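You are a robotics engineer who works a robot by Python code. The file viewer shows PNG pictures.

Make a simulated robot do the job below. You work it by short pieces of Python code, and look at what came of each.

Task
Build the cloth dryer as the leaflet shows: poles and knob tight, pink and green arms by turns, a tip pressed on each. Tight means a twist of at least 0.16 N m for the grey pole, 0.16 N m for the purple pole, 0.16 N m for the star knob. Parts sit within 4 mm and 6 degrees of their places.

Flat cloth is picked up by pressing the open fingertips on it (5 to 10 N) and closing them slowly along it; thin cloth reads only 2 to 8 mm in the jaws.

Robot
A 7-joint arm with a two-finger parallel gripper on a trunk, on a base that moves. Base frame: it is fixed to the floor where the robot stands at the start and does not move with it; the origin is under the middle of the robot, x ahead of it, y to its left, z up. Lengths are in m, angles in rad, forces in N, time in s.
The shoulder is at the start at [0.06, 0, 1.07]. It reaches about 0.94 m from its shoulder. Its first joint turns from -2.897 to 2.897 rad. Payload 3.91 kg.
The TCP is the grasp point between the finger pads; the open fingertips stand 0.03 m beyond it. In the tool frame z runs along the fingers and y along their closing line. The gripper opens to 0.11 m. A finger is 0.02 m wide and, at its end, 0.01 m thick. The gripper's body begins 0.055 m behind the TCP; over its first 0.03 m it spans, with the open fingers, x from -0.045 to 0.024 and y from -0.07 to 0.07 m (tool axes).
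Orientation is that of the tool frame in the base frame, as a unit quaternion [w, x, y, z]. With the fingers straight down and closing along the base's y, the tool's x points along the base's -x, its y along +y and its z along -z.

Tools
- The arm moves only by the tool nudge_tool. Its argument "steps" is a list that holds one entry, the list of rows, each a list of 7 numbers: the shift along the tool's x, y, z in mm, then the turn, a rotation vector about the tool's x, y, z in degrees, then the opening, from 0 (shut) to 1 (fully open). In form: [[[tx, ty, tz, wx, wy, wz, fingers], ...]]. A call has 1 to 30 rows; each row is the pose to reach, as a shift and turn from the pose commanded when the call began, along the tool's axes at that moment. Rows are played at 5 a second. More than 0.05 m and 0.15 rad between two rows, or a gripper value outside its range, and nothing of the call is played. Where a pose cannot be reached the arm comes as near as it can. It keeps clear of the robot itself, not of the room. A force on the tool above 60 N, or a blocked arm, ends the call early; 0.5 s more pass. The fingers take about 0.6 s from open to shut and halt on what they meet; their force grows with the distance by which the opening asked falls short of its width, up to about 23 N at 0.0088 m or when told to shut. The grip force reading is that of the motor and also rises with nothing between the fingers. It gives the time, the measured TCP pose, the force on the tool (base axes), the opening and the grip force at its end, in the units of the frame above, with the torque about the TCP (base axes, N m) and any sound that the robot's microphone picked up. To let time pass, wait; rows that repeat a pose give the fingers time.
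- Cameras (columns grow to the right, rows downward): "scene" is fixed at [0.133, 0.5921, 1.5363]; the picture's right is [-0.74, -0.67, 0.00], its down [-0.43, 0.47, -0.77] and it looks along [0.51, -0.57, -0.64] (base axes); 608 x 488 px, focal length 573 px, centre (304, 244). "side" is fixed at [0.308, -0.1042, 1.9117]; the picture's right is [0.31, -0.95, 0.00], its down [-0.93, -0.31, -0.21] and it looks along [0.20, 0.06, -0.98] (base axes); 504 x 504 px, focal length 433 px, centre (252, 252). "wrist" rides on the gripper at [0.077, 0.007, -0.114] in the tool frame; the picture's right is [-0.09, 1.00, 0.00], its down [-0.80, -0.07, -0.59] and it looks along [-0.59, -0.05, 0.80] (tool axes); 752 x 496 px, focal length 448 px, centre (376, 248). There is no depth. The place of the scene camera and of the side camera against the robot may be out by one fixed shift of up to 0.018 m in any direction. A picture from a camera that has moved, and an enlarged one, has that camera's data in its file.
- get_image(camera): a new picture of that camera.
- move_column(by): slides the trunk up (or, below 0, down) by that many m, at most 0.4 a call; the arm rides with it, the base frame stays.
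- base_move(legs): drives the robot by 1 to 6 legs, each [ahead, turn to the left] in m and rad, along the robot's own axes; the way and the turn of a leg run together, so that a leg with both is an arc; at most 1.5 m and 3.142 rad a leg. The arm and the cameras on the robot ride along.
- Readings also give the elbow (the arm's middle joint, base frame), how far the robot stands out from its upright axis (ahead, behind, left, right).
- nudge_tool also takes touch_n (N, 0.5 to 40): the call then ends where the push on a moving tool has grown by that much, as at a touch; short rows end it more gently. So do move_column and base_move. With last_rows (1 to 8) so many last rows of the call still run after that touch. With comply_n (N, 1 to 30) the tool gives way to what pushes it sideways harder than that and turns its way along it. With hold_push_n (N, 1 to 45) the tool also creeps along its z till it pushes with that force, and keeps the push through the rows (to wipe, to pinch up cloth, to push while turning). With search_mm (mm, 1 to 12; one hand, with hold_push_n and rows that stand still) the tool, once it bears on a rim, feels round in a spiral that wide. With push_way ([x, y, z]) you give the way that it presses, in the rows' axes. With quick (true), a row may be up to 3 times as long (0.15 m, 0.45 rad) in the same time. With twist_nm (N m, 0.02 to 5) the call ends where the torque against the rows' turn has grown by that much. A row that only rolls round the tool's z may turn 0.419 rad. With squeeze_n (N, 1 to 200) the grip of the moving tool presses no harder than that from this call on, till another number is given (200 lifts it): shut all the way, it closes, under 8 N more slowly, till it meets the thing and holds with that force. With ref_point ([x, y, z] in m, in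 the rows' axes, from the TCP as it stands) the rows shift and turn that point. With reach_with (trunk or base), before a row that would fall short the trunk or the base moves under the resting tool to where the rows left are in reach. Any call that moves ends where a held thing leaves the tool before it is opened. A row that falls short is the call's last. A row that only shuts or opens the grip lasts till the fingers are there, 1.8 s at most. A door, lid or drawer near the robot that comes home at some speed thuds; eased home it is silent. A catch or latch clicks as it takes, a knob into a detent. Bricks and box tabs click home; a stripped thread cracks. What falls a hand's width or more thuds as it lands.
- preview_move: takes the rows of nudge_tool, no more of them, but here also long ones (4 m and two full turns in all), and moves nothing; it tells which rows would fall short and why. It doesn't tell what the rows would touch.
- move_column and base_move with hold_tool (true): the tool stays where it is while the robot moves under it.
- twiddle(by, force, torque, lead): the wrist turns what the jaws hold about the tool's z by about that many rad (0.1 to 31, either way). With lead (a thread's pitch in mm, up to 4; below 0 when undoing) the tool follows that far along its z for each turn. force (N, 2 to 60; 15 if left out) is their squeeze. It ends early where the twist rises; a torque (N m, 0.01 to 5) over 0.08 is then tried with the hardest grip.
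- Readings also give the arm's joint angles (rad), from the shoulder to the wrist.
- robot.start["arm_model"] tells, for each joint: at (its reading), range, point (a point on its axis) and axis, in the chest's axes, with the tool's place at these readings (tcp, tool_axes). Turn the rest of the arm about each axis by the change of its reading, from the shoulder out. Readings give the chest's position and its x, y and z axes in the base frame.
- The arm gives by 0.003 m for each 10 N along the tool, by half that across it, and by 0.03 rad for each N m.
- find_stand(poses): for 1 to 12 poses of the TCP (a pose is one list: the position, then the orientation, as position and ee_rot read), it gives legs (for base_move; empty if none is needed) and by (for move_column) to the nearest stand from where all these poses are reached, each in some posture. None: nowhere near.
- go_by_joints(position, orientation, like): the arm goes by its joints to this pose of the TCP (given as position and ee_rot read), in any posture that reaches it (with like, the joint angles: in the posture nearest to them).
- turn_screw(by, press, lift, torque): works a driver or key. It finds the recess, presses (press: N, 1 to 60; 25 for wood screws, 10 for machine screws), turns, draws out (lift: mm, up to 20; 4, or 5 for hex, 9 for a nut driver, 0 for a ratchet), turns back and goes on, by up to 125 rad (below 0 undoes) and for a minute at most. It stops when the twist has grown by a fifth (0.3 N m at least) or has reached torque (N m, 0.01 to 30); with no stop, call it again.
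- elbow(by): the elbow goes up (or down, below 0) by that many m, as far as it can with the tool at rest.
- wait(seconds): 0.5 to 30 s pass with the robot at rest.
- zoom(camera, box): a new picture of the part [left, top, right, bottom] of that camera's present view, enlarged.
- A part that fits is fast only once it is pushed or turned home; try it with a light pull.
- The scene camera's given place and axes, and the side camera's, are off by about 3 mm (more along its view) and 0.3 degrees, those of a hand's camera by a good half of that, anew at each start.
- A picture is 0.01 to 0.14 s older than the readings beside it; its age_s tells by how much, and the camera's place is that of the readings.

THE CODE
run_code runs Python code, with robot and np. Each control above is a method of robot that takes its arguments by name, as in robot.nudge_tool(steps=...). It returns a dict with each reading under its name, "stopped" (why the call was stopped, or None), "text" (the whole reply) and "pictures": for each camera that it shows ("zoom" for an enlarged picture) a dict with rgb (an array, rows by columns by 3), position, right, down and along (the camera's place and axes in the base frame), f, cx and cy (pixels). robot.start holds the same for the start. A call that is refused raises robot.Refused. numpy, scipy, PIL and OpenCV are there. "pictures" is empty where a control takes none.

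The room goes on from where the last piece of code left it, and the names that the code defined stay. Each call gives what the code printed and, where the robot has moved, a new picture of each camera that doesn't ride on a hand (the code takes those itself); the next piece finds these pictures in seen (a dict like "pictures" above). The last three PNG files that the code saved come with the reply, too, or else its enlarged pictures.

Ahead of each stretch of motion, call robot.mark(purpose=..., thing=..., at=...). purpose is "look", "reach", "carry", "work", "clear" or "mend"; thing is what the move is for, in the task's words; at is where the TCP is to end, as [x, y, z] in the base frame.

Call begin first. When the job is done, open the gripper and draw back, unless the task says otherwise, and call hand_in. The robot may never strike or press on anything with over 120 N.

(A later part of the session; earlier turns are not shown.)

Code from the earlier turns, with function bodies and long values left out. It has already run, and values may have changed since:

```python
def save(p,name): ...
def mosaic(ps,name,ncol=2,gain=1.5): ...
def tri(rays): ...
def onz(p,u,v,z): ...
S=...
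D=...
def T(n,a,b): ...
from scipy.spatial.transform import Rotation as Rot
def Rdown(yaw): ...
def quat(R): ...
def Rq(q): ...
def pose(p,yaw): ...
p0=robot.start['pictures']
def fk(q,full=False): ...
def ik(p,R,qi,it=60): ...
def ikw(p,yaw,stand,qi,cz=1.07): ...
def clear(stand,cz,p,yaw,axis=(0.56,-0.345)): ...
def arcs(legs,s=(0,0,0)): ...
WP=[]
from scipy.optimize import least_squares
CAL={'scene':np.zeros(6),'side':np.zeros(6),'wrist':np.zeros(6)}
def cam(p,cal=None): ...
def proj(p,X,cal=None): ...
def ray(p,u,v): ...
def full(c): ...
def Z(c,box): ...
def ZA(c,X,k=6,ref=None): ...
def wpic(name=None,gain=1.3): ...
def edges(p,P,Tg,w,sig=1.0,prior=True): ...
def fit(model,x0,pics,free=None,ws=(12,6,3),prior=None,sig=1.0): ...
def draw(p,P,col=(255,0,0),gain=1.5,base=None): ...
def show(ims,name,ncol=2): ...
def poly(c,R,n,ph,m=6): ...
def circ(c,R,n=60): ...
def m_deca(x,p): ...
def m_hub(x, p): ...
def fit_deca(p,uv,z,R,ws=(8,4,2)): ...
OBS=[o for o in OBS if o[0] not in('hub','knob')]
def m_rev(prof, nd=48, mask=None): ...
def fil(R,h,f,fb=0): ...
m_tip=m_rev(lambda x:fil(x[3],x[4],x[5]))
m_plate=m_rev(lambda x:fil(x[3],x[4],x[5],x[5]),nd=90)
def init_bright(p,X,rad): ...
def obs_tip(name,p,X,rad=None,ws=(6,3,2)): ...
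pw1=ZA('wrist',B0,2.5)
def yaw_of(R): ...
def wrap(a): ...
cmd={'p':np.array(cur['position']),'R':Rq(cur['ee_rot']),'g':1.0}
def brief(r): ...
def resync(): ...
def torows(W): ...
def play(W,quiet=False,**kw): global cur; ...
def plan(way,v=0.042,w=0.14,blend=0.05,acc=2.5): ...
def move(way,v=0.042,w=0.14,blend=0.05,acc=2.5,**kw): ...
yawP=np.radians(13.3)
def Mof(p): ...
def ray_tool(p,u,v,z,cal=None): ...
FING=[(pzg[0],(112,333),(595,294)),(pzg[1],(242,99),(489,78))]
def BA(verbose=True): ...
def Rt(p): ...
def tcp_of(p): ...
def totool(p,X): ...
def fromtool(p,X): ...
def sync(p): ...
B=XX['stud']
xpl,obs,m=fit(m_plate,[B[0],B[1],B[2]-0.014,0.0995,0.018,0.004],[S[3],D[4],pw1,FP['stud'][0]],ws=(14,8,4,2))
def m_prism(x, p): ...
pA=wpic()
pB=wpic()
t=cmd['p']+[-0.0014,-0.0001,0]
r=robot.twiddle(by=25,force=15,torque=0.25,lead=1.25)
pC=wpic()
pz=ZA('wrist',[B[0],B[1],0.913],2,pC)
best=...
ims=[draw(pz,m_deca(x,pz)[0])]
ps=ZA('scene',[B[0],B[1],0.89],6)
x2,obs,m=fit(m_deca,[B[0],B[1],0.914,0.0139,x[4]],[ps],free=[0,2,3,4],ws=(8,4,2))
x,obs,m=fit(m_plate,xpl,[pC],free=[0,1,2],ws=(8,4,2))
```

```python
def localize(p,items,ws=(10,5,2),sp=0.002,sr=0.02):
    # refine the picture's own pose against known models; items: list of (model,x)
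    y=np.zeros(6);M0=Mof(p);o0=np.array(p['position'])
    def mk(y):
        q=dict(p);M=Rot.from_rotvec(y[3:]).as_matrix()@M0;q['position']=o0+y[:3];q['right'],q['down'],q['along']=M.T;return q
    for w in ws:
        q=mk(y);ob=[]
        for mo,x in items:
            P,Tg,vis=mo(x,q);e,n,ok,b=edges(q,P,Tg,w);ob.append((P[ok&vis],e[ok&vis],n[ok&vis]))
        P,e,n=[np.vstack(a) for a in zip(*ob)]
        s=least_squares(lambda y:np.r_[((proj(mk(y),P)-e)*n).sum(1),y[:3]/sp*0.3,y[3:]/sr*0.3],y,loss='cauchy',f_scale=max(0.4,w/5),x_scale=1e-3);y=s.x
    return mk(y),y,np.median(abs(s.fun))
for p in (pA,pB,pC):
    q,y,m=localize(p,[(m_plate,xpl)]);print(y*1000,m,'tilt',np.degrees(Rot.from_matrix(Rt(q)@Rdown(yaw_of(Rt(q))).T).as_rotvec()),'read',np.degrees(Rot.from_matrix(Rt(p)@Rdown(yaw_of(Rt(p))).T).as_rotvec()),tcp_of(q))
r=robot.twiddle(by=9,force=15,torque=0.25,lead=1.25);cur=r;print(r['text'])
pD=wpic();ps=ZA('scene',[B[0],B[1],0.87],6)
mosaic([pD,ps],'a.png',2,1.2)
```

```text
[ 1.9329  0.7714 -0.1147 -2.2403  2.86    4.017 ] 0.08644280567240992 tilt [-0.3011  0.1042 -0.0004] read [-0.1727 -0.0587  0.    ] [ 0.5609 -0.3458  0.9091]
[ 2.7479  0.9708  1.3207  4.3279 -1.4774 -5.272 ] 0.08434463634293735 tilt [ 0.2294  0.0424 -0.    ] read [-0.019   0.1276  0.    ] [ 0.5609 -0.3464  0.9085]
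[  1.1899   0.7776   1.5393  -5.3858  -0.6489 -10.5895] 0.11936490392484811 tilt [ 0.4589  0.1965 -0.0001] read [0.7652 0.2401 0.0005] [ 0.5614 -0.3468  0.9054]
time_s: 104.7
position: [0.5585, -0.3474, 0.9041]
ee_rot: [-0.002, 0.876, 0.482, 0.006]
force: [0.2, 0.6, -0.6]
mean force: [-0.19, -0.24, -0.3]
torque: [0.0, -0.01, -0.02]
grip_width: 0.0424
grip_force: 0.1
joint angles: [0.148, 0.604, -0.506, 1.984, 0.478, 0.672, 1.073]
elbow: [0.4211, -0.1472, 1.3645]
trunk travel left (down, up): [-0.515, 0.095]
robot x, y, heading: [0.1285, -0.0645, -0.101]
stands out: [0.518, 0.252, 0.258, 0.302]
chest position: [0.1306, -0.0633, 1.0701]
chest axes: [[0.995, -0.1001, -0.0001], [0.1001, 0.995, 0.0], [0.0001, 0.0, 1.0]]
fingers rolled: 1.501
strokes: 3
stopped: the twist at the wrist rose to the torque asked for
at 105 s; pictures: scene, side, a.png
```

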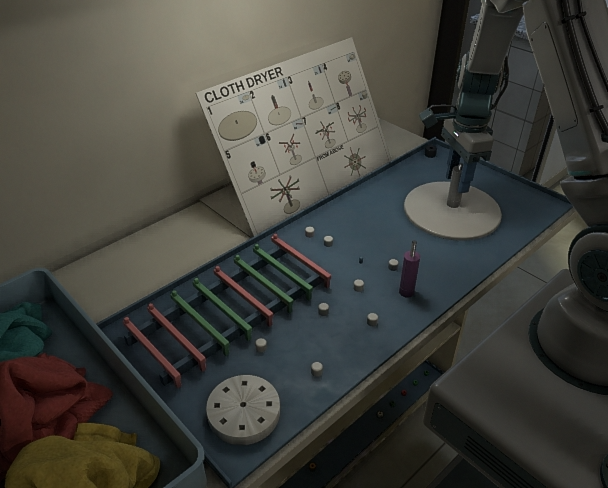

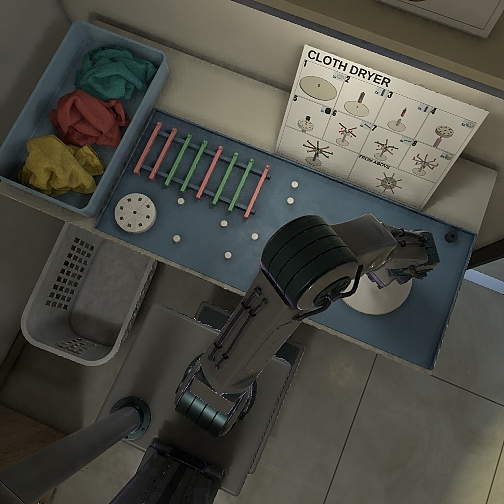

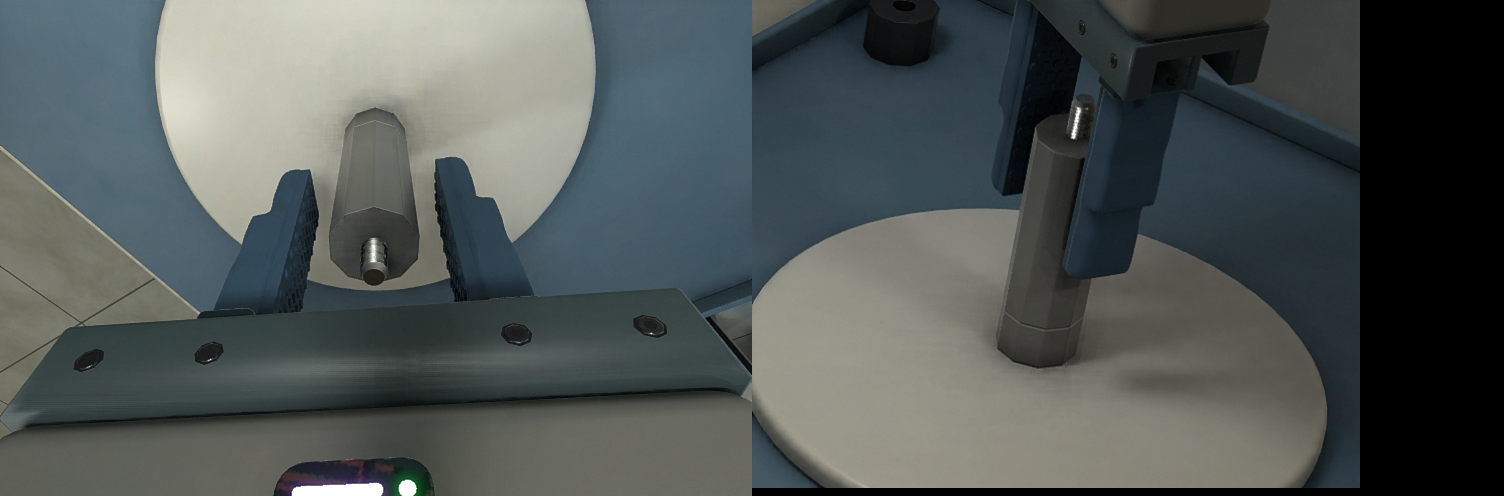

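```python
VERT=[]
for p in (WP[4],pA,pB,pC,pD):
    q,y,m=localize(p,[(m_plate,xpl)]);o,M=cam(q)
    VERT.append((p,M[2].copy(),np.linalg.norm(xpl[:3]-o)));OBS.append(('plate',p,*proj(q,xpl[:3])))
for p in (S[3],D[4],pw1):
    x,obs,m=fit(m_plate,xpl,[p],free=[0,1],ws=(8,4,2));OBS.append(('plate',p,*proj(p,x[:3])))
OBS[:]=[o for o in OBS if o[0]!='greytop']
pz=ZA('wrist',[B[0],B[1],0.913],2,pD);best=None
for ph in np.arange(6)*np.pi/30:
    x,obs,m=fit(m_deca,[*fromtool(pz,[0,0,-0.0095])[:2],0.913,0.0139,ph],[pz],free=[0,1,3,4],ws=(14,6,3))
    if best is None or m<best[1]: best=(x,m)
x,m=best;print(x,np.degrees(x[4])%36,m,totool(pz,x[:3]),np.degrees(yaw_of(Rt(pz))));OBS.append(('greytop',pz,*proj(pz,x[:3])))
x2,obs,m=fit(m_deca,[B[0],B[1],0.9128,0.0139,x[4]],[ps],free=[0,2,3,4],ws=(8,4,2));print(x2,m);OBS.append(('greytop',ps,*proj(ps,x2[:3])))
XCON=[(pA,proj(pA,fromtool(pA,[0,0,-0.0095])),-0.0095,0.00195)]
def BA(verbose=True):
    names=sorted({o[0] for o in OBS}); X0={}
    for n in names:
        rs=[ray(o[1],o[2],o[3]) for o in OBS if o[0]==n]
        if len(rs)>1: X0[n]=tri(rs)[0]
    names=list(X0); ob=[o for o in OBS if o[0] in X0]
    key=lambda p:tuple(np.round(p['position'],4))
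    keys=sorted({key(o[1]) for o in ob if o[1]['cam']=='wrist'});nk=len(keys)
    Ms=np.array([Mof(o[1]) for o in ob]);Os=np.array([o[1]['position'] for o in ob]);ci=np.array([('scene','side','wrist').index(o[1]['cam']) for o in ob])
    ki=np.array([keys.index(key(o[1])) if o[1]['cam']=='wrist' else nk for o in ob]);ni=np.array([names.index(o[0]) for o in ob])
    UV=np.array([[(o[2]-o[1]['cx'])/o[1]['f'],(o[3]-o[1]['cy'])/o[1]['f']] for o in ob]);sg=np.where(ci==2,0.00015,0.0002)
    def res(y,parts=False):
        cal={'scene':y[:6],'side':y[6:12],'wrist':y[12:18]};sh=y[18:21];W=y[21:21+6*nk].reshape(-1,6);X=y[21+6*nk:].reshape(-1,3)
        c=y[:18].reshape(3,6)[ci]+np.vstack([W,np.zeros(6)])[ki]
        d=np.einsum('ni,nij->nj',X[ni]-Os,Ms)-c[:,:3];d=Rot.from_rotvec(c[:,3:]).inv().apply(d)
        r0=(d[:,:2]-UV*d[:,2:])/sg[:,None]
        if parts: return r0
        r=[r0.ravel()];g=lambda n:X[names.index(n)]
        for k,c in enumerate(('scene','side')):
            r.append((cal[c][:3]-Mof(p0[c]).T@sh)/[0.002,0.002,0.004]);r.append(cal[c][3:]/0.004)
        r+=[sh/0.01,cal['wrist'][:3]/0.0015,cal['wrist'][3:]/0.0025,(W/([0.0007]*3+[0.002]*3)).ravel()]
        tz=np.array([g(n)[2] for n in names if n.startswith('tip') and len(n)==4]); r.append((tz-tz.mean())/0.0002)
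        r.append([(g('grey')[2]-g('purple')[2])/0.0003]);r.append((g('plate')[:2]-g('stud')[:2])/0.0002);r.append((g('plate')[:2]-g('greytop')[:2])/0.0002)
        for p,a,b in FING: r.append([(ray_tool(p,*a,0.03,cal)[1]+ray_tool(p,*b,0.03,cal)[1])/2/0.0002])
        for p,uv,z,xx in XCON: r.append([(ray_tool(p,*uv,z,cal)[0]-xx)/0.0002])
        for p,vz,dist in VERT:
            o,M=cam(p,{'wrist':cal['wrist']+W[keys.index(key(p))]});r.append((M[2]-vz)/0.0015);r.append([(np.linalg.norm(g('plate')-o)/dist-1)/0.003])
        return np.concatenate(r)
    y0=np.r_[CAL['scene'],CAL['side'],CAL['wrist'],np.zeros(3+6*nk),np.concatenate([X0[n] for n in names])]
    s=least_squares(res,y0,loss='soft_l1',f_scale=2,x_scale=1e-3);y=s.x
    CAL.update(scene=y[:6],side=y[6:12],wrist=y[12:18]);X=dict(zip(names,y[21+6*nk:].reshape(-1,3)))
    if verbose:
        print(CAL,'shift',y[18:21]);print('pose noise',np.round(y[21:21+6*nk].reshape(-1,6)*1000,2))
        for n in names: print(n,X[n],[(o[1]['cam'][:2],*np.round(r,1).tolist()) for o,r in zip(ob,res(y,True)) if o[0]==n and np.abs(r).max()>1.5])
    return X
XX=BA()
print(ray_tool(pA,*XCON[0][1],-0.0095))
```

```text
[ 0.5593 -0.3471  0.913   0.0137  0.2906] 16.6526093992039 0.11424119469962396 [-0.0008  0.0001 -0.0097] -122.42016195406129
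[ 0.5615 -0.3459  0.9126  0.014   0.1407] 0.5143729990763929
{'scene': array([ 0.0051,  0.0038,  0.0116,  0.0017, -0.0043,  0.0009]), 'side': array([ 0.0062,  0.0048,  0.0061, -0.0009, -0.0038,  0.0031]), 'wrist': array([ 0.0014, -0.0014,  0.0003,  0.0041, -0.0016,  0.0004])} shift [-0.0008 -0.0069 -0.0084]
pose noise [[-0.36 -0.13 -0.54  0.   -0.2  -0.46]
 [ 0.25  0.12  0.9  -0.14 -0.58 -0.63]
 [-0.98  0.01  0.03  1.68 -1.25 -0.25]
 [ 0.04 -0.31 -0.    0.33  0.04 -0.  ]
 [-0.07  0.01  0.09 -1.2  -1.05  1.  ]
 [-0.13  0.49  0.07  1.16  0.49  0.48]
 [-0.28  0.32 -0.06  0.17  0.97  0.91]
 [-0.36 -0.3  -0.29 -0.38 -2.42 -1.32]]
grey [ 0.6011 -0.0895  0.8931] []
greytop [ 0.5592 -0.3468  0.9109] [('sc', 2.9, -0.4)]
hub [0.5248 0.2846 0.828 ] []
knob [ 0.7178 -0.5125  0.8268] []
plate [ 0.5591 -0.3469  0.8171] []
purple [ 0.4914 -0.0802  0.8931] []
stud [ 0.5589 -0.3468  0.84  ] []
tip0 [ 0.7285 -0.0872  0.823 ] []
tip1 [ 0.6821 -0.0896  0.823 ] []
tip2 [ 0.5473 -0.1178  0.823 ] []
tip3 [ 0.5612 -0.0307  0.823 ] []
tip4 [0.5694 0.0559 0.823 ] []
tip5 [0.4932 0.0191 0.823 ] []
tip6 [0.5922 0.1832 0.823 ] []
tip7 [0.4944 0.1593 0.823 ] []
[ 0.0019 -0.     -0.0095]
at 105 s; pictures: 124_zoom.png
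```

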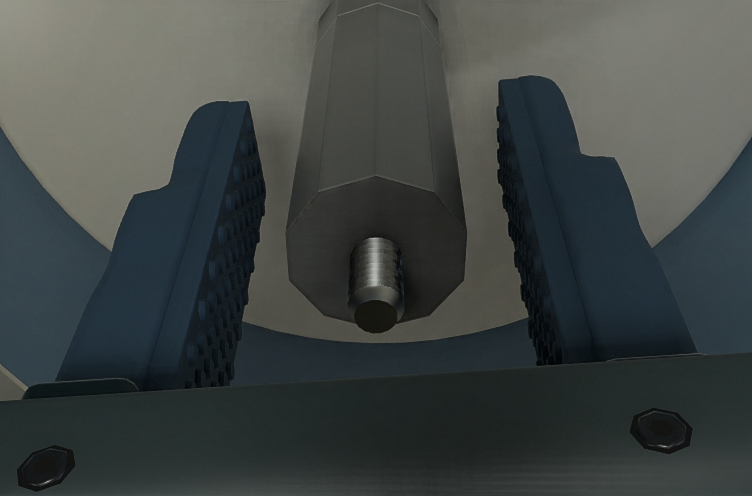

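```python
import inspect
def BA(verbose=True):
    names=sorted({o[0] for o in OBS}); X0={}
    for n in names:
        rs=[ray(o[1],o[2],o[3]) for o in OBS if o[0]==n]
        if len(rs)>1: X0[n]=tri(rs)[0]
    names=list(X0); ob=[o for o in OBS if o[0] in X0]
    key=lambda p:tuple(np.round(p['position'],4))
    keys=sorted({key(o[1]) for o in ob if o[1]['cam']=='wrist'});nk=len(keys)
    Ms=np.array([Mof(o[1]) for o in ob]);Os=np.array([o[1]['position'] for o in ob]);ci=np.array([('scene','side','wrist').index(o[1]['cam']) for o in ob])
    ki=np.array([keys.index(key(o[1])) if o[1]['cam']=='wrist' else nk for o in ob]);ni=np.array([names.index(o[0]) for o in ob])
    UV=np.array([[(o[2]-o[1]['cx'])/o[1]['f'],(o[3]-o[1]['cy'])/o[1]['f']] for o in ob]);sg=np.where(ci==2,0.00015,0.0002)
    def res(y,parts=False):
        cal={'scene':y[:6],'side':y[6:12],'wrist':y[12:18]};sh=y[18:21];W=y[21:21+6*nk].reshape(-1,6);X=y[21+6*nk:].reshape(-1,3)
        c=y[:18].reshape(3,6)[ci]+np.vstack([W,np.zeros(6)])[ki]
        d=np.einsum('ni,nij->nj',X[ni]-Os,Ms)-c[:,:3];d=Rot.from_rotvec(c[:,3:]).inv().apply(d)
        r0=(d[:,:2]-UV*d[:,2:])/sg[:,None]
        if parts: return r0
        r=[r0.ravel()];g=lambda n:X[names.index(n)]
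        for k,c in enumerate(('scene','side')):
            r.append((cal[c][:3]-Mof(p0[c]).T@sh)/[0.002,0.002,0.004]);r.append(cal[c][3:]/0.004)
        r+=[sh/0.01,cal['wrist'][:3]/0.0015,cal['wrist'][3:]/0.0025,(W/([0.0007]*3+[0.002]*3)).ravel()]
        tz=np.array([g(n)[2] for n in names if n.startswith('tip') and len(n)==4]); r.append((tz-tz.mean())/0.0002)
        r.append([(g('grey')[2]-g('purple')[2])/0.0003]);r.append((g('plate')[:2]-g('stud')[:2])/0.0002);r.append((g('plate')[:2]-g('greytop')[:2])/0.0002)
        for p,a,b in FING: r.append([(ray_tool(p,*a,0.03,cal)[1]+ray_tool(p,*b,0.03,cal)[1])/2/0.0002])
        for p,uv,z,xx in XCON:
            o,M=cam(p,{'wrist':cal['wrist']+W[keys.index(key(p))]});Xc=(np.r_[g('plate')[:2],0.9]-o)@M
            o,M=cam(p,cal);r.append([(totool(p,o+M@Xc)[0]-xx)/0.0002])
        for p,vz,dist in VERT:
            o,M=cam(p,{'wrist':cal['wrist']+W[keys.index(key(p))]});r.append((M[2]-vz)/0.0015);r.append([(np.linalg.norm(g('plate')-o)/dist-1)/0.003])
        return np.concatenate(r)
    y0=np.r_[CAL['scene'],CAL['side'],CAL['wrist'],np.zeros(3+6*nk),np.concatenate([X0[n] for n in names])]
    s=least_squares(res,y0,loss='soft_l1',f_scale=2,x_scale=1e-3);y=s.x
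    CAL.update(scene=y[:6],side=y[6:12],wrist=y[12:18]);X=dict(zip(names,y[21+6*nk:].reshape(-1,3)))
    if verbose:
        print(CAL,'shift',y[18:21]);print('pose noise',np.round(y[21:21+6*nk].reshape(-1,6)*1000,2))
        for n in names: print(n,X[n],[(o[1]['cam'][:2],*np.round(r,1).tolist()) for o,r in zip(ob,res(y,True)) if o[0]==n and np.abs(r).max()>1.5])
    return X
OBS[:]=[o for o in OBS if not(o[0]=='greytop' and o[1]['cam']=='scene')]
x2,obs,m=fit(m_deca,[*XX['greytop'],0.0139,np.radians(16.6)],[ps],free=[0,2],ws=(6,4,2));print(x2,m);OBS.append(('greytop',ps,*proj(ps,x2[:3])))
XX=BA()
print(ray_tool(pA,*XCON[0][1],-0.0095),ray_tool(pA,*XCON[0][1],-0.008))
# fingertips drawn into the scene picture
def fingers(p,w,g=0.01):
    P=[]
    for s in (-1,1):
        for y in (w/2,w/2+g):
            P+=[[x,s*y,0.03] for x in np.linspace(-0.01,0.01,9)]
            P+=[[x,s*y,z] for x in (-0.01,0.01) for z in np.linspace(0.015,0.03,5)]
    return fromtool(p,np.array(P))
show([draw(ps,fingers(pD,0.0424),gain=2.5),draw(pz,fingers(pD,0.0424),gain=2)],'a.png')
```

```text
[ 0.5592 -0.3468  0.9111  0.0139  0.2897] 0.42395029532060546
{'scene': array([ 0.0052,  0.0037,  0.0116,  0.0019, -0.0042,  0.0003]), 'side': array([ 0.0059,  0.0045,  0.0055, -0.0013, -0.0036,  0.0026]), 'wrist': array([ 0.0014, -0.0013, -0.0005,  0.0045, -0.0016,  0.0002])} shift [-0.0008 -0.0066 -0.008 ]
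pose noise [[-0.37 -0.01 -0.4  -0.47 -0.36 -0.61]
 [ 0.24  0.31  1.66  0.01 -0.59 -0.63]
 [-1.01  0.18  0.14  1.28 -1.22 -0.22]
 [ 0.08 -0.24 -0.    0.25  0.08 -0.  ]
 [-0.03  0.09  0.29 -1.34 -1.03  0.86]
 [-0.01  0.78  0.23  0.75  0.64  0.49]
 [-0.37  0.83  0.   -0.07  1.    0.99]
 [-0.33  0.08 -0.06 -0.9  -2.34 -1.31]]
grey [ 0.6009 -0.0895  0.8936] []
greytop [ 0.559  -0.3469  0.9118] []
hub [0.5244 0.2845 0.8285] []
knob [ 0.7178 -0.5126  0.8274] []
plate [ 0.5589 -0.3469  0.8178] []
purple [ 0.4912 -0.0802  0.8937] []
stud [ 0.5588 -0.3469  0.8406] []
tip0 [ 0.7283 -0.0872  0.8235] []
tip1 [ 0.6818 -0.0896  0.8235] []
tip2 [ 0.5471 -0.1178  0.8235] []
tip3 [ 0.5609 -0.0307  0.8236] []
tip4 [0.5691 0.0559 0.8236] []
tip5 [0.493  0.019  0.8236] []
tip6 [0.5918 0.1832 0.8236] []
tip7 [0.4941 0.1592 0.8236] []
[ 0.0019 -0.0001 -0.0095] [ 0.0008 -0.0002 -0.008 ]
at 105 s; pictures: a.png
```

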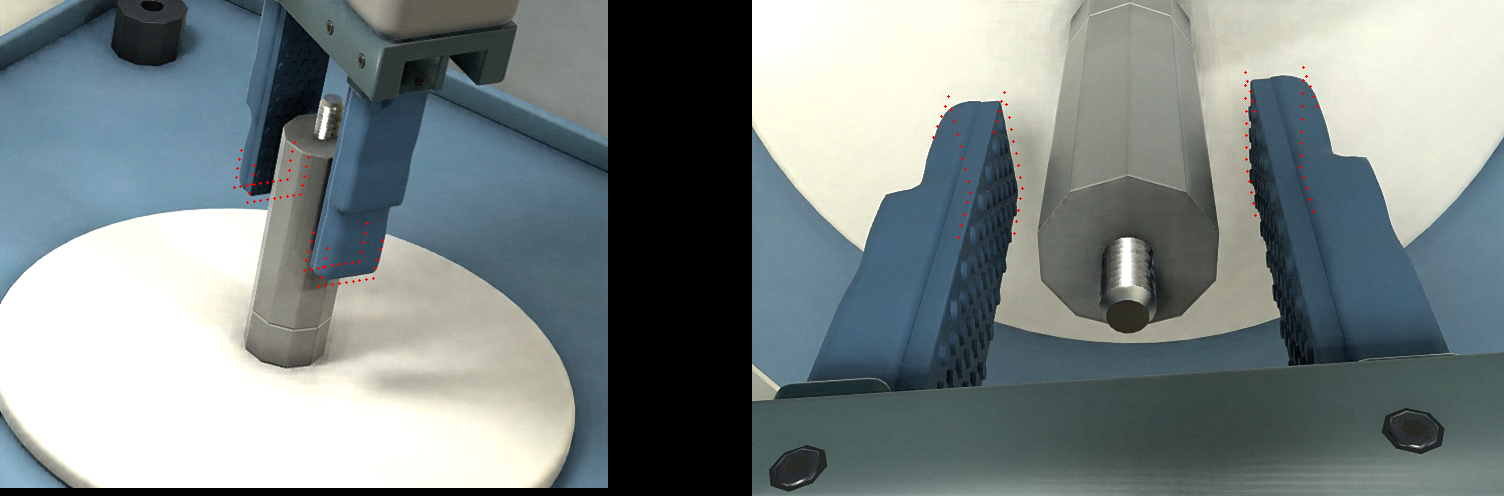

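```python
xpl[:3]=XX['plate'];xgt=np.r_[XX['greytop'],0.0139,np.radians(16.6)]
q,y,m=localize(pD,[(m_plate,xpl),(m_deca,xgt)],sr=0.004);print(y*1000,m,tcp_of(q),cur['position'],np.degrees(Rot.from_matrix(Rt(q)@Rdown(yaw_of(Rt(q))).T).as_rotvec()),np.degrees(Rot.from_matrix(Rq(cur['ee_rot'])@Rdown(yaw_of(Rt(q))).T).as_rotvec()))
cmd['p']=tcp_of(q);cmd['R']=Rt(q);cmd['yaw']=yaw_of(Rt(q));cmd['g']=0.385
PU=XX['purple'];B=XX['plate'].copy();yawQ=np.radians(13.3-36)
robot.mark(purpose='reach',thing='purple pole',at=[float(PU[0]),float(PU[1]),0.884])
move([(*cmd['p'][:2],0.99,cmd['yaw'],0.39),(PU[0],PU[1],0.995,yawQ,0.42),(PU[0],PU[1],0.884,yawQ,0.4)],blend=0.03)
pf=wpic();pz=ZA('wrist',PU,2,pf)
x,obs,m=fit(m_deca,[*PU,0.0139,yawP],[pz],free=[0,1,3,4],ws=(14,6,3));print(x,np.degrees(x[4]),m,'in tool',totool(pz,x[:3]),tcp_of(pz)-cmd['p'],np.degrees(Rot.from_matrix(Rt(pz)@cmd['R'].T).as_rotvec()))
show([draw(pz,m_deca(x,pz)[0])],'a.png',1)
```

```text
[-0.2426  0.1892  0.7503 -2.4548  0.2983 -0.2075] 0.10963452722080691 [ 0.5594 -0.3463  0.9042] [0.5585, -0.3474, 0.9041] [ 0.5367 -0.3193 -0.0001] [ 0.532  -0.4923  0.0738]
t 109.0 pos [0.4914, -0.0818, 0.8856] yaw -22.7 err mm [ 0.2 -1.6  1.6] deg [ 0.    0.   -0.03] F [0.0, 0.0, 0.6] T [-0.01, 0.0, -0.01] w 0.0441 gf 0.1 q [-0.19  0.35 -0.14  2.51  0.16  0.29  0.2 ] cz 1.0701 STOP None
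   > joints allow a turn about the tool's z of: [3.84, -4.538]
[ 0.4916 -0.0792  0.8937  0.0139  0.2304] 13.2024068037569 0.2149827438653874 in tool [-0.0013  0.0006 -0.0082] [-0.0011  0.0009  0.0014] [ 0.0172  0.0533 -0.1167]
at 109 s; pictures: scene, side, a.png
```

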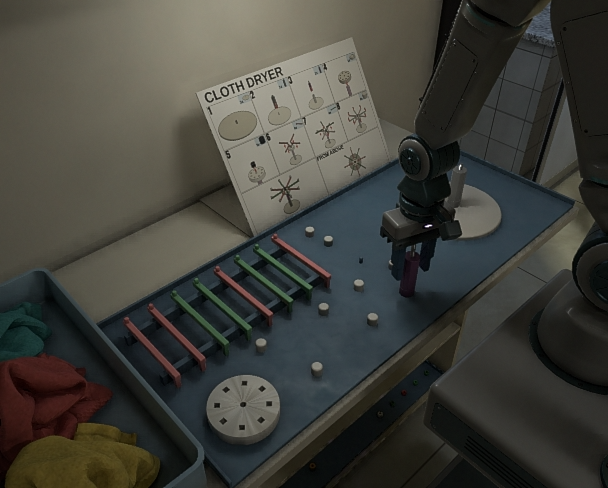

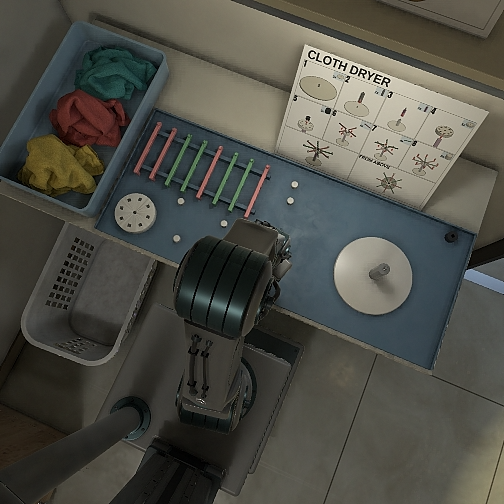

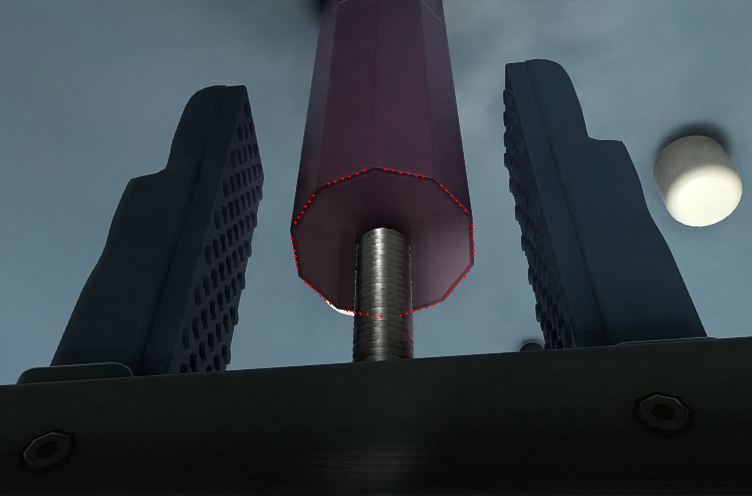

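```python
def repose(p,y):
    q=dict(p);M=Rot.from_rotvec(y[3:]).as_matrix()@Mof(p);t=tcp_of(p)
    q['position']=t+y[:3]+Rot.from_rotvec(y[3:]).apply(np.array(p['position'])-t);q['right'],q['down'],q['along']=M.T;return q
def loc(items,ws=(12,5,2),sp=0.0015,sr=0.003):
    # items: (pic,model,x), all pictures from the same hand pose; y = shift of TCP, turn about it
    y=np.zeros(6)
    for w in ws:
        ob=[]
        for p,mo,x in items:
            edges(p,np.zeros((1,3))+x[:3],np.ones((1,3)),2)
            q=repose(p,y);P,Tg,vis=mo(x,q);e,n,ok,b=edges(q,P,Tg,w);k=ok&vis;ob.append((p,P[k],e[k],n[k]))
        f=lambda y:np.concatenate([((proj(repose(p,y),P)-e)*n).sum(1) for p,P,e,n in ob]+[y[:3]/sp,y[3:]/sr])
        s=least_squares(f,y,loss='cauchy',f_scale=max(0.7,w/4),x_scale=1e-3);y=s.x
    return y,np.median(abs(s.fun))
def xtip(i): return np.r_[XX['tip%d'%i],0.009,0.0153,0.003]
xpu=np.r_[PU,0.0139,yawP]
its=[(pz,m_deca,xpu)]
for i in range(8):
    u,v=proj(pf,XX['tip%d'%i]);print(i,round(u),round(v))
for i in (3,5): 
    p=ZA('wrist',XX['tip%d'%i],3,pf);its.append((p,m_tip,xtip(i)))
its.append((pf,m_plate,xpl))
y,m=loc(its);q=repose(pz,y);print(y*1000,m,'true-cmd',tcp_of(q)-cmd['p'],'pole in tool',totool(q,PU),np.degrees(Rot.from_matrix(Rt(q)@cmd['R'].T).as_rotvec()))
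show([draw(repose(p,y),mo(x,repose(p,y))[0],gain=1.2) for p,mo,x in its],'a.png')
```

```text
0 524 435
1 499 400
2 361 275
3 536 228
4 740 164
5 617 37
6 1117 67
7 1139 -215
[-0.1068 -1.0808 -0.2815 -1.0052 -1.6575 -1.2512] 0.40490342650617384 true-cmd [-0.0012 -0.0002  0.0012] pole in tool [-0.001   0.0006 -0.0085] [-0.0402 -0.0418 -0.1884]
at 109 s; pictures: a.png
```

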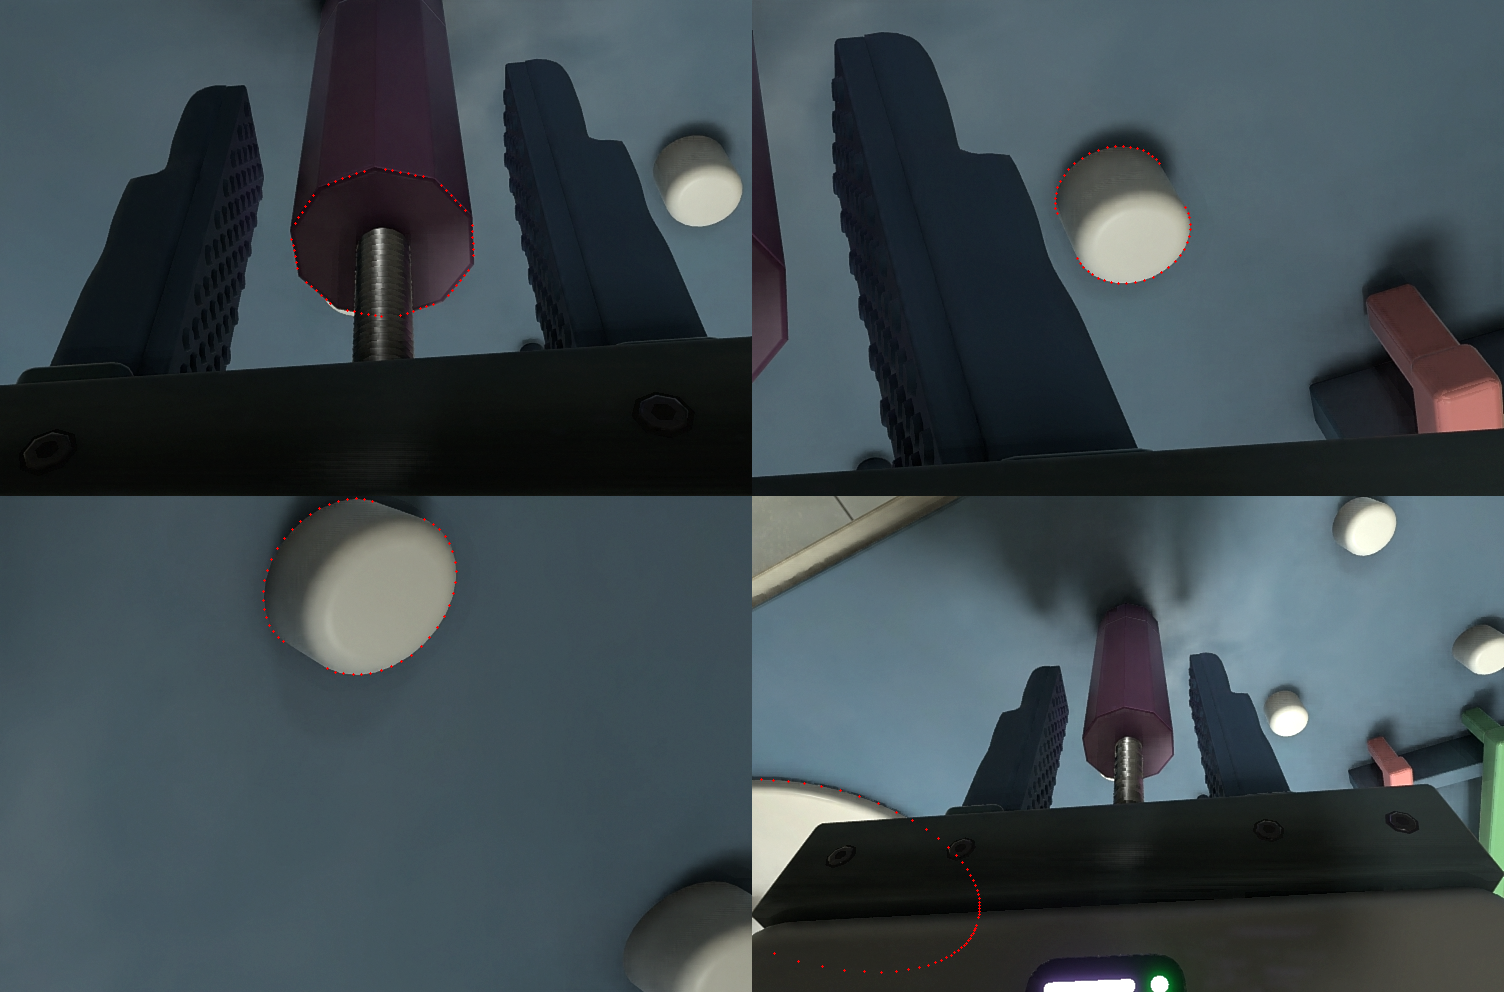

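```python
cmd['p']=tcp_of(q)
t=[PU[0],PU[1],0.8848,yawQ]
play([t+[0.33],t+[0.2],t+[0.0],t+[0.0],t+[0.0]])
pf=wpic();pz=ZA('wrist',PU,2,pf)
x,obs,m=fit(m_deca,[*fromtool(pz,[0,0,-0.0089]),0.0139,yawP],[pz],free=[0,1,4],ws=(14,6,3));print(m,'in tool',totool(pz,x[:3]))
if 0.025<cur['grip_width']<0.030:
    robot.mark(purpose='carry',thing='purple pole',at=[float(B[0]),float(B[1]),0.992])
    move([(PU[0],PU[1],0.96,yawQ,0),(PU[0]+0.02,PU[1]-0.1,1.03),(B[0],B[1],1.03),(B[0],B[1],1.009)],blend=0.05)
    pf=wpic();ps=ZA('scene',[B[0],B[1],0.93],6);pz=ZA('wrist',[B[0],B[1],0.93],4,pf)
    mosaic([pf,ps,pz],'a.png',2,1.3)
```

```text
t 110.3 pos [0.4907, -0.0807, 0.8864] yaw -22.7 err mm [-0.5 -0.5  1.6] deg [ 0.02  0.11 -0.03] F [-0.1, 0.5, 3.1] T [-0.05, 0.03, 0.0] w 0.0271 gf 23.1 q [-0.19  0.35 -0.14  2.5   0.16  0.3   0.2 ] cz 1.0701 STOP None
   > mean force: [-0.5, 0.39, 3.41]
   > joints allow a turn about the tool's z of: [3.84, -4.538]
0.5885930294247845 in tool [-0.0008 -0.0001 -0.0089]
t 113.1 pos [0.5608, -0.3479, 1.0095] yaw -22.7 err mm [ 1.9 -1.   0.5] deg [ 0.02  0.11 -0.03] F [-0.1, -0.5, -1.1] T [0.01, -0.01, 0.02] w 0.0271 gf 22.6 q [ 0.22  0.39 -0.39  1.91  0.19  0.88 -0.42] cz 1.0701 STOP None
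   > joints allow a turn about the tool's z of: [4.189, -3.665]
at 113 s; pictures: scene, side, a.png
```

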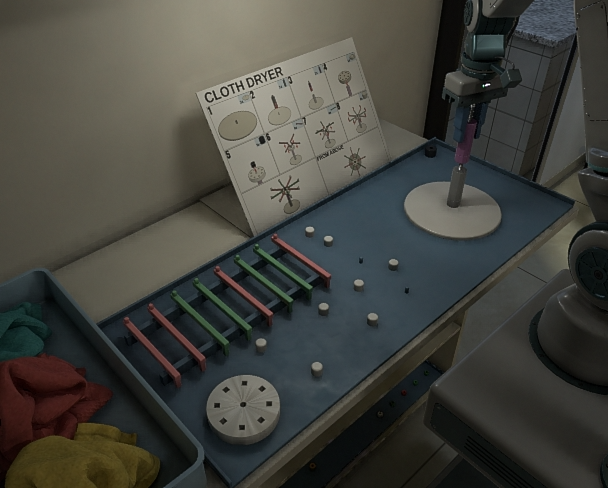

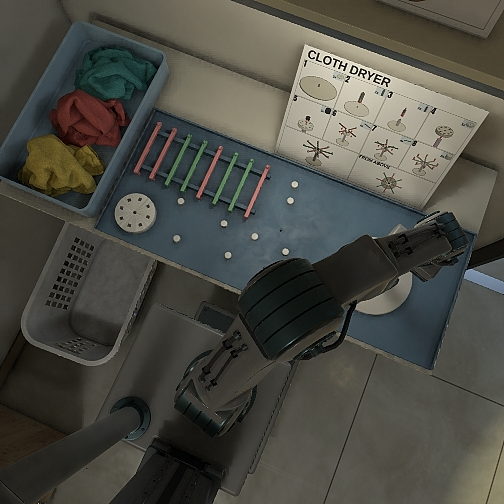

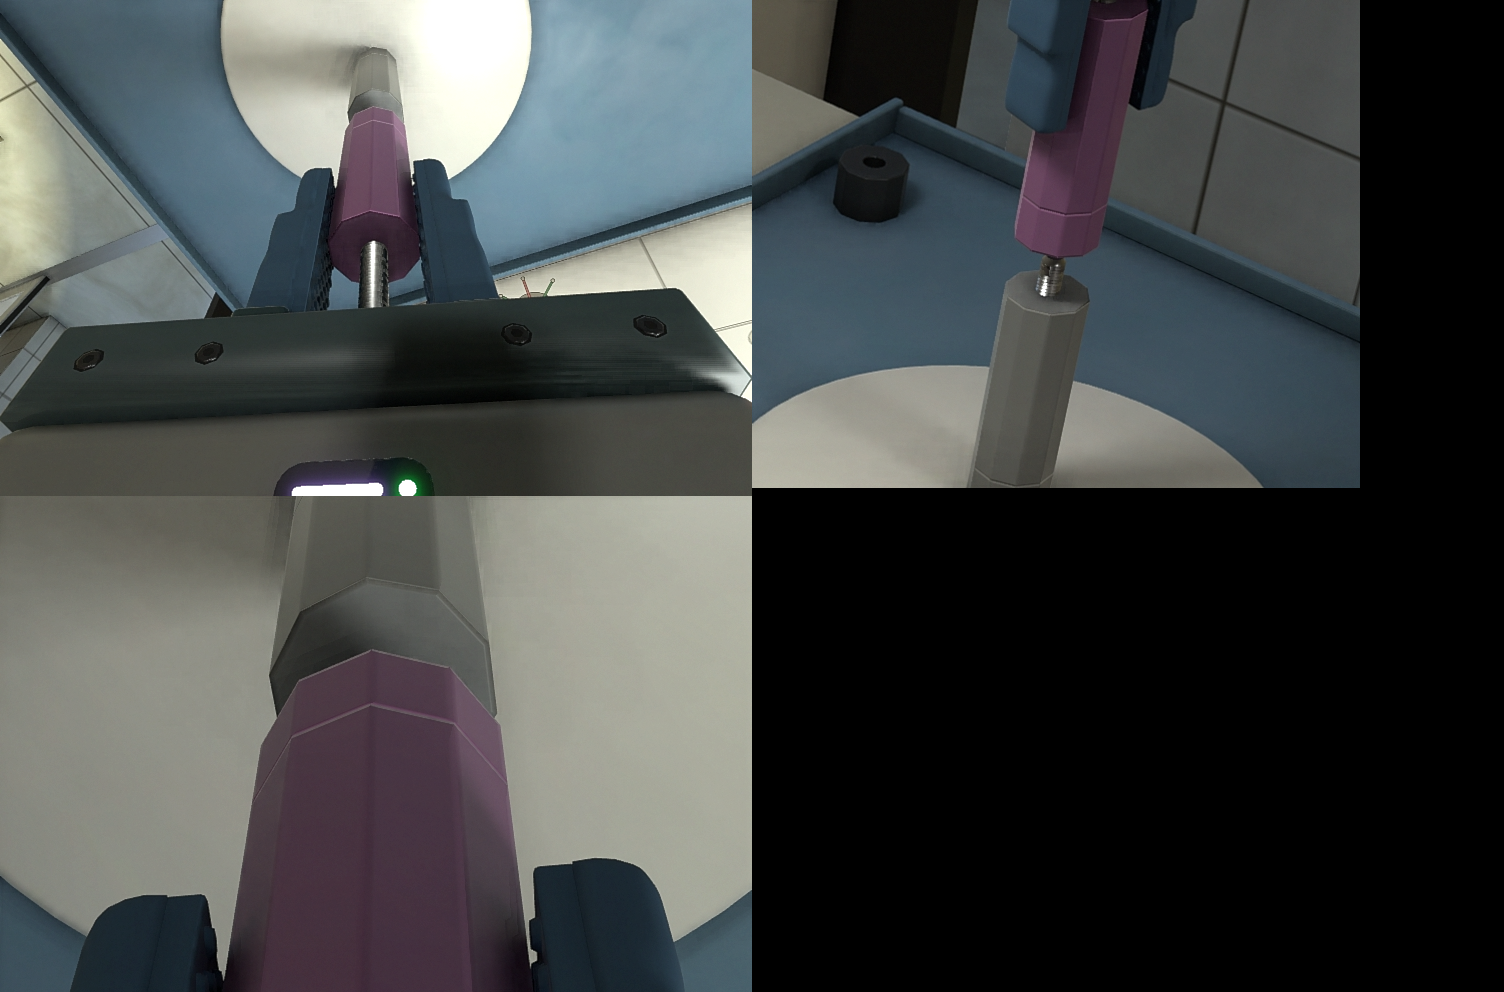

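```python
def m_deca_near(x,p):
    P,Tg=poly(x[:3],x[3],10,x[4]);o,_=cam(p);v=(o-x[:3])[:2];v/=np.linalg.norm(v)
    return P,Tg,((P-x[:3])[:,:2]@v)>0.002
y,m=loc([(pf,m_plate,xpl),(pz,m_deca_near,xgt)]);q=repose(pz,y);print(y*1000,m,'true-cmd',tcp_of(q)-cmd['p'],np.degrees(Rot.from_matrix(Rt(q)@cmd['R'].T).as_rotvec()))
x0=[*fromtool(q,[-0.0005,0.0005,0.0765]),0.0139,yawP,0.02]
x,obs,m=fit(m_prism,x0,[q,ps],free=[0,1,2],ws=(14,8,4,2));print(x,m,totool(q,x[:3]),'offset',x[:2]-B[:2])
xg,obs,m=fit(m_deca,xgt,[ps],free=[0,1],ws=(4,2));print(xg,m)
ims=[]
for p in (q,ps):
    P,_,v=m_prism(x,p);P2,_,v2=m_deca_near(xgt,p);ims.append(draw(p,np.vstack([P[v],P2[v2]]),gain=1.2))
show(ims,'a.png')
```

```text
[-0.9314 -0.2244 -0.6981  0.0736 -0.2258  0.1296] 0.16315895720484025 true-cmd [ 0.0009 -0.0007 -0.0005] [-0.0035  0.1177 -0.1396]
[ 0.5602 -0.3475  0.9327  0.0139  0.2321  0.02  ] 0.3677720567044196 [-0.0004  0.0004  0.0758] offset [ 0.0012 -0.0005]
[ 0.5589 -0.3454  0.9118  0.0139  0.2897] 0.8687428024003192
at 113 s; pictures: a.png
```

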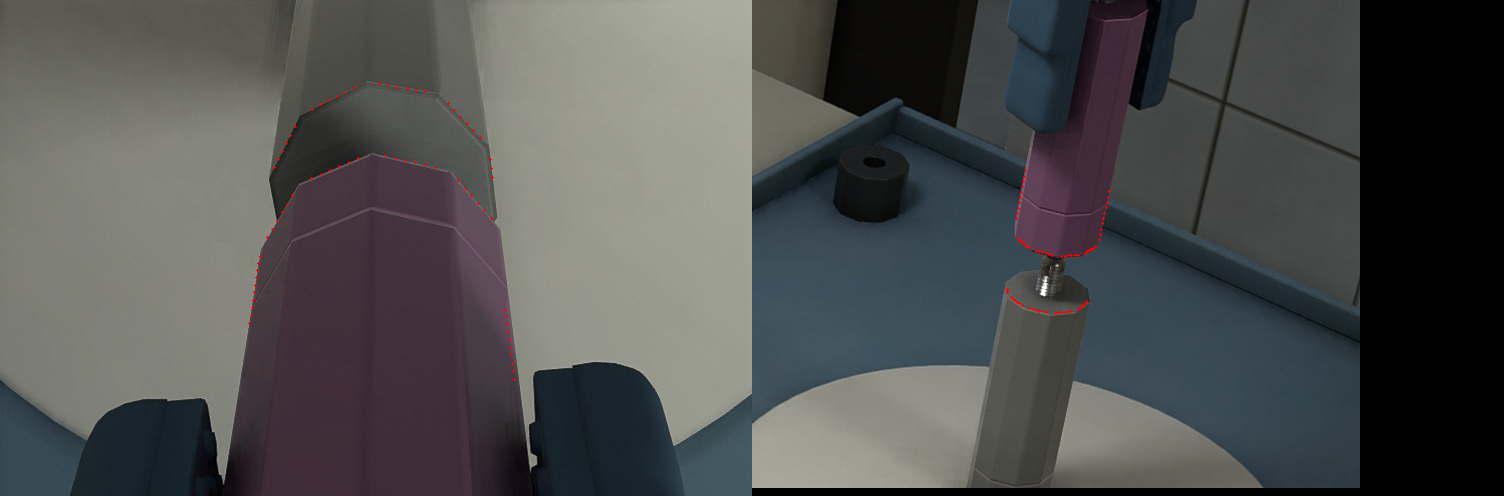

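```python
cmd['p']=cmd['p']+[0.0010,-0.0006,-0.0005]
W=[[B[0],B[1],z,yawQ,0] for z in (1.006,1.003,1.000,0.997,0.995,0.993,0.9915,0.990,0.989,0.988)]
r=play(W,touch_n=4)
ps=ZA('scene',[B[0],B[1],0.93],6);mosaic([ps],'a.png',1)
```

```text
t 115.0 pos [0.5585, -0.3471, 0.9934] yaw -22.7 err mm [-0.4 -0.2  5.4] deg [-0.09  0.13 -0.03] F [-0.5, 0.4, 0.3] T [-0.06, 0.02, 0.01] w 0.0271 gf 22.3 q [ 0.2   0.42 -0.42  1.93  0.22  0.85 -0.44] cz 1.0697 STOP stopped in row 7: the force on the tool changed by as much as was asked; the commanded pose now lies on the row's line, as far along as the tool got
   > joints allow a turn about the tool's z of: [4.189, -3.665]
   > stopped in row 7: the force on the tool changed by as much as was asked; the commanded pose now lies on the row's line, as far along as the tool got
at 115 s; pictures: scene, side, a.png
```

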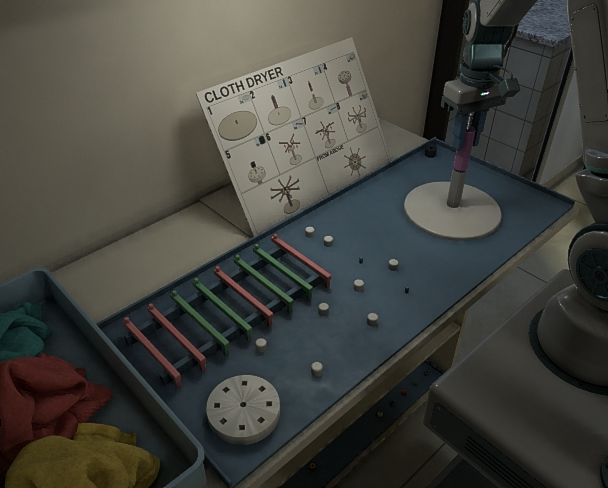

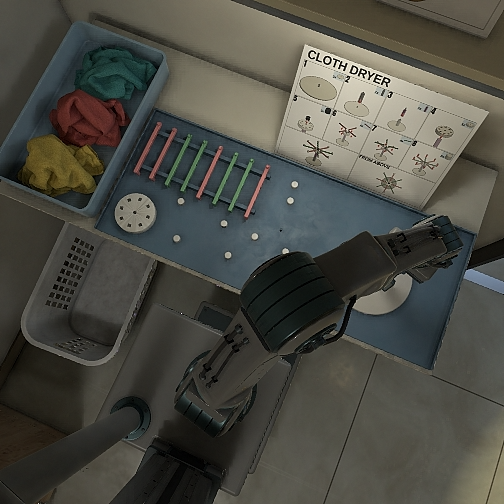

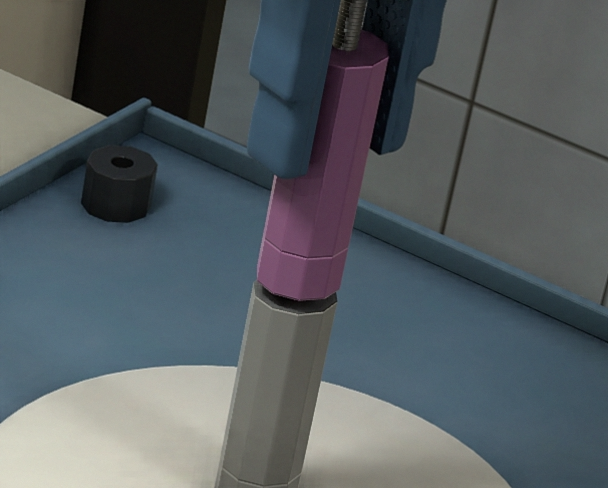

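```python
cmd['p'][2]=0.9930
robot.mark(purpose='work',thing='purple pole',at=[float(B[0]),float(B[1]),0.988])
ang=np.r_[0.1,0.3,np.arange(0.6,2.95,0.3),np.pi-0.1,np.pi]
r=play([[*cmd['p'],yawQ-a,0] for a in ang],hold_push_n=5,twist_nm=0.15)
if not r['stopped'] and np.hypot(*r['force'][:2])<7:
    for k in range(2):
        r=robot.twiddle(by=25 if k==0 else 9,force=15,torque=0.25,lead=1.25);cur=r
        print({k:v for k,v in r.items() if k in('stopped','position','ee_rot','force','fingers rolled','strokes','joint angles','time_s','grip_width')}, r['text'].split('\n')[-1])
        if r['stopped']: break
pE=wpic();ps=ZA('scene',[B[0],B[1],0.95],5)
mosaic([pE,ps],'a.png',2,1.2)
```

```text
t 117.8 pos [0.5598, -0.3481, 0.9929] yaw 157.2 err mm [ 0.9 -1.2 -0.1] deg [-0.05 -0.22 -0.14] F [1.3, -2.5, 2.9] T [0.04, 0.05, 0.02] w 0.0271 gf 22.6 q [-0.28  0.66 -1.12  1.93  0.71  1.01  2.28] cz 1.0697 STOP None
   > joints allow a turn about the tool's z of: [1.047, -6.283]
{'stopped': None, 'time_s': 182.2, 'position': [0.5603, -0.3469, 0.9896], 'ee_rot': [0.0, 0.849, -0.528, 0.008], 'force': [-0.3, -0.3, 0.0], 'grip_width': 0.0427, 'joint angles': [-0.269, 0.642, -1.082, 1.944, 0.702, 0.972, 3.004], 'fingers rolled': 19.548, 'strokes': 7} strokes: 7
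{'stopped': 'the twist at the wrist rose to the torque asked for', 'time_s': 203.4, 'position': [0.5582, -0.3464, 0.9875], 'ee_rot': [0.001, 0.991, 0.132, 0.003], 'force': [-0.2, 0.3, -0.2], 'grip_width': 0.0427, 'joint angles': [-0.047, 0.496, -0.749, 1.939, 0.44, 0.871, 1.845], 'fingers rolled': 2.321, 'strokes': 3} stopped: the twist at the wrist rose to the torque asked for
at 203 s; pictures: scene, side, a.png
```

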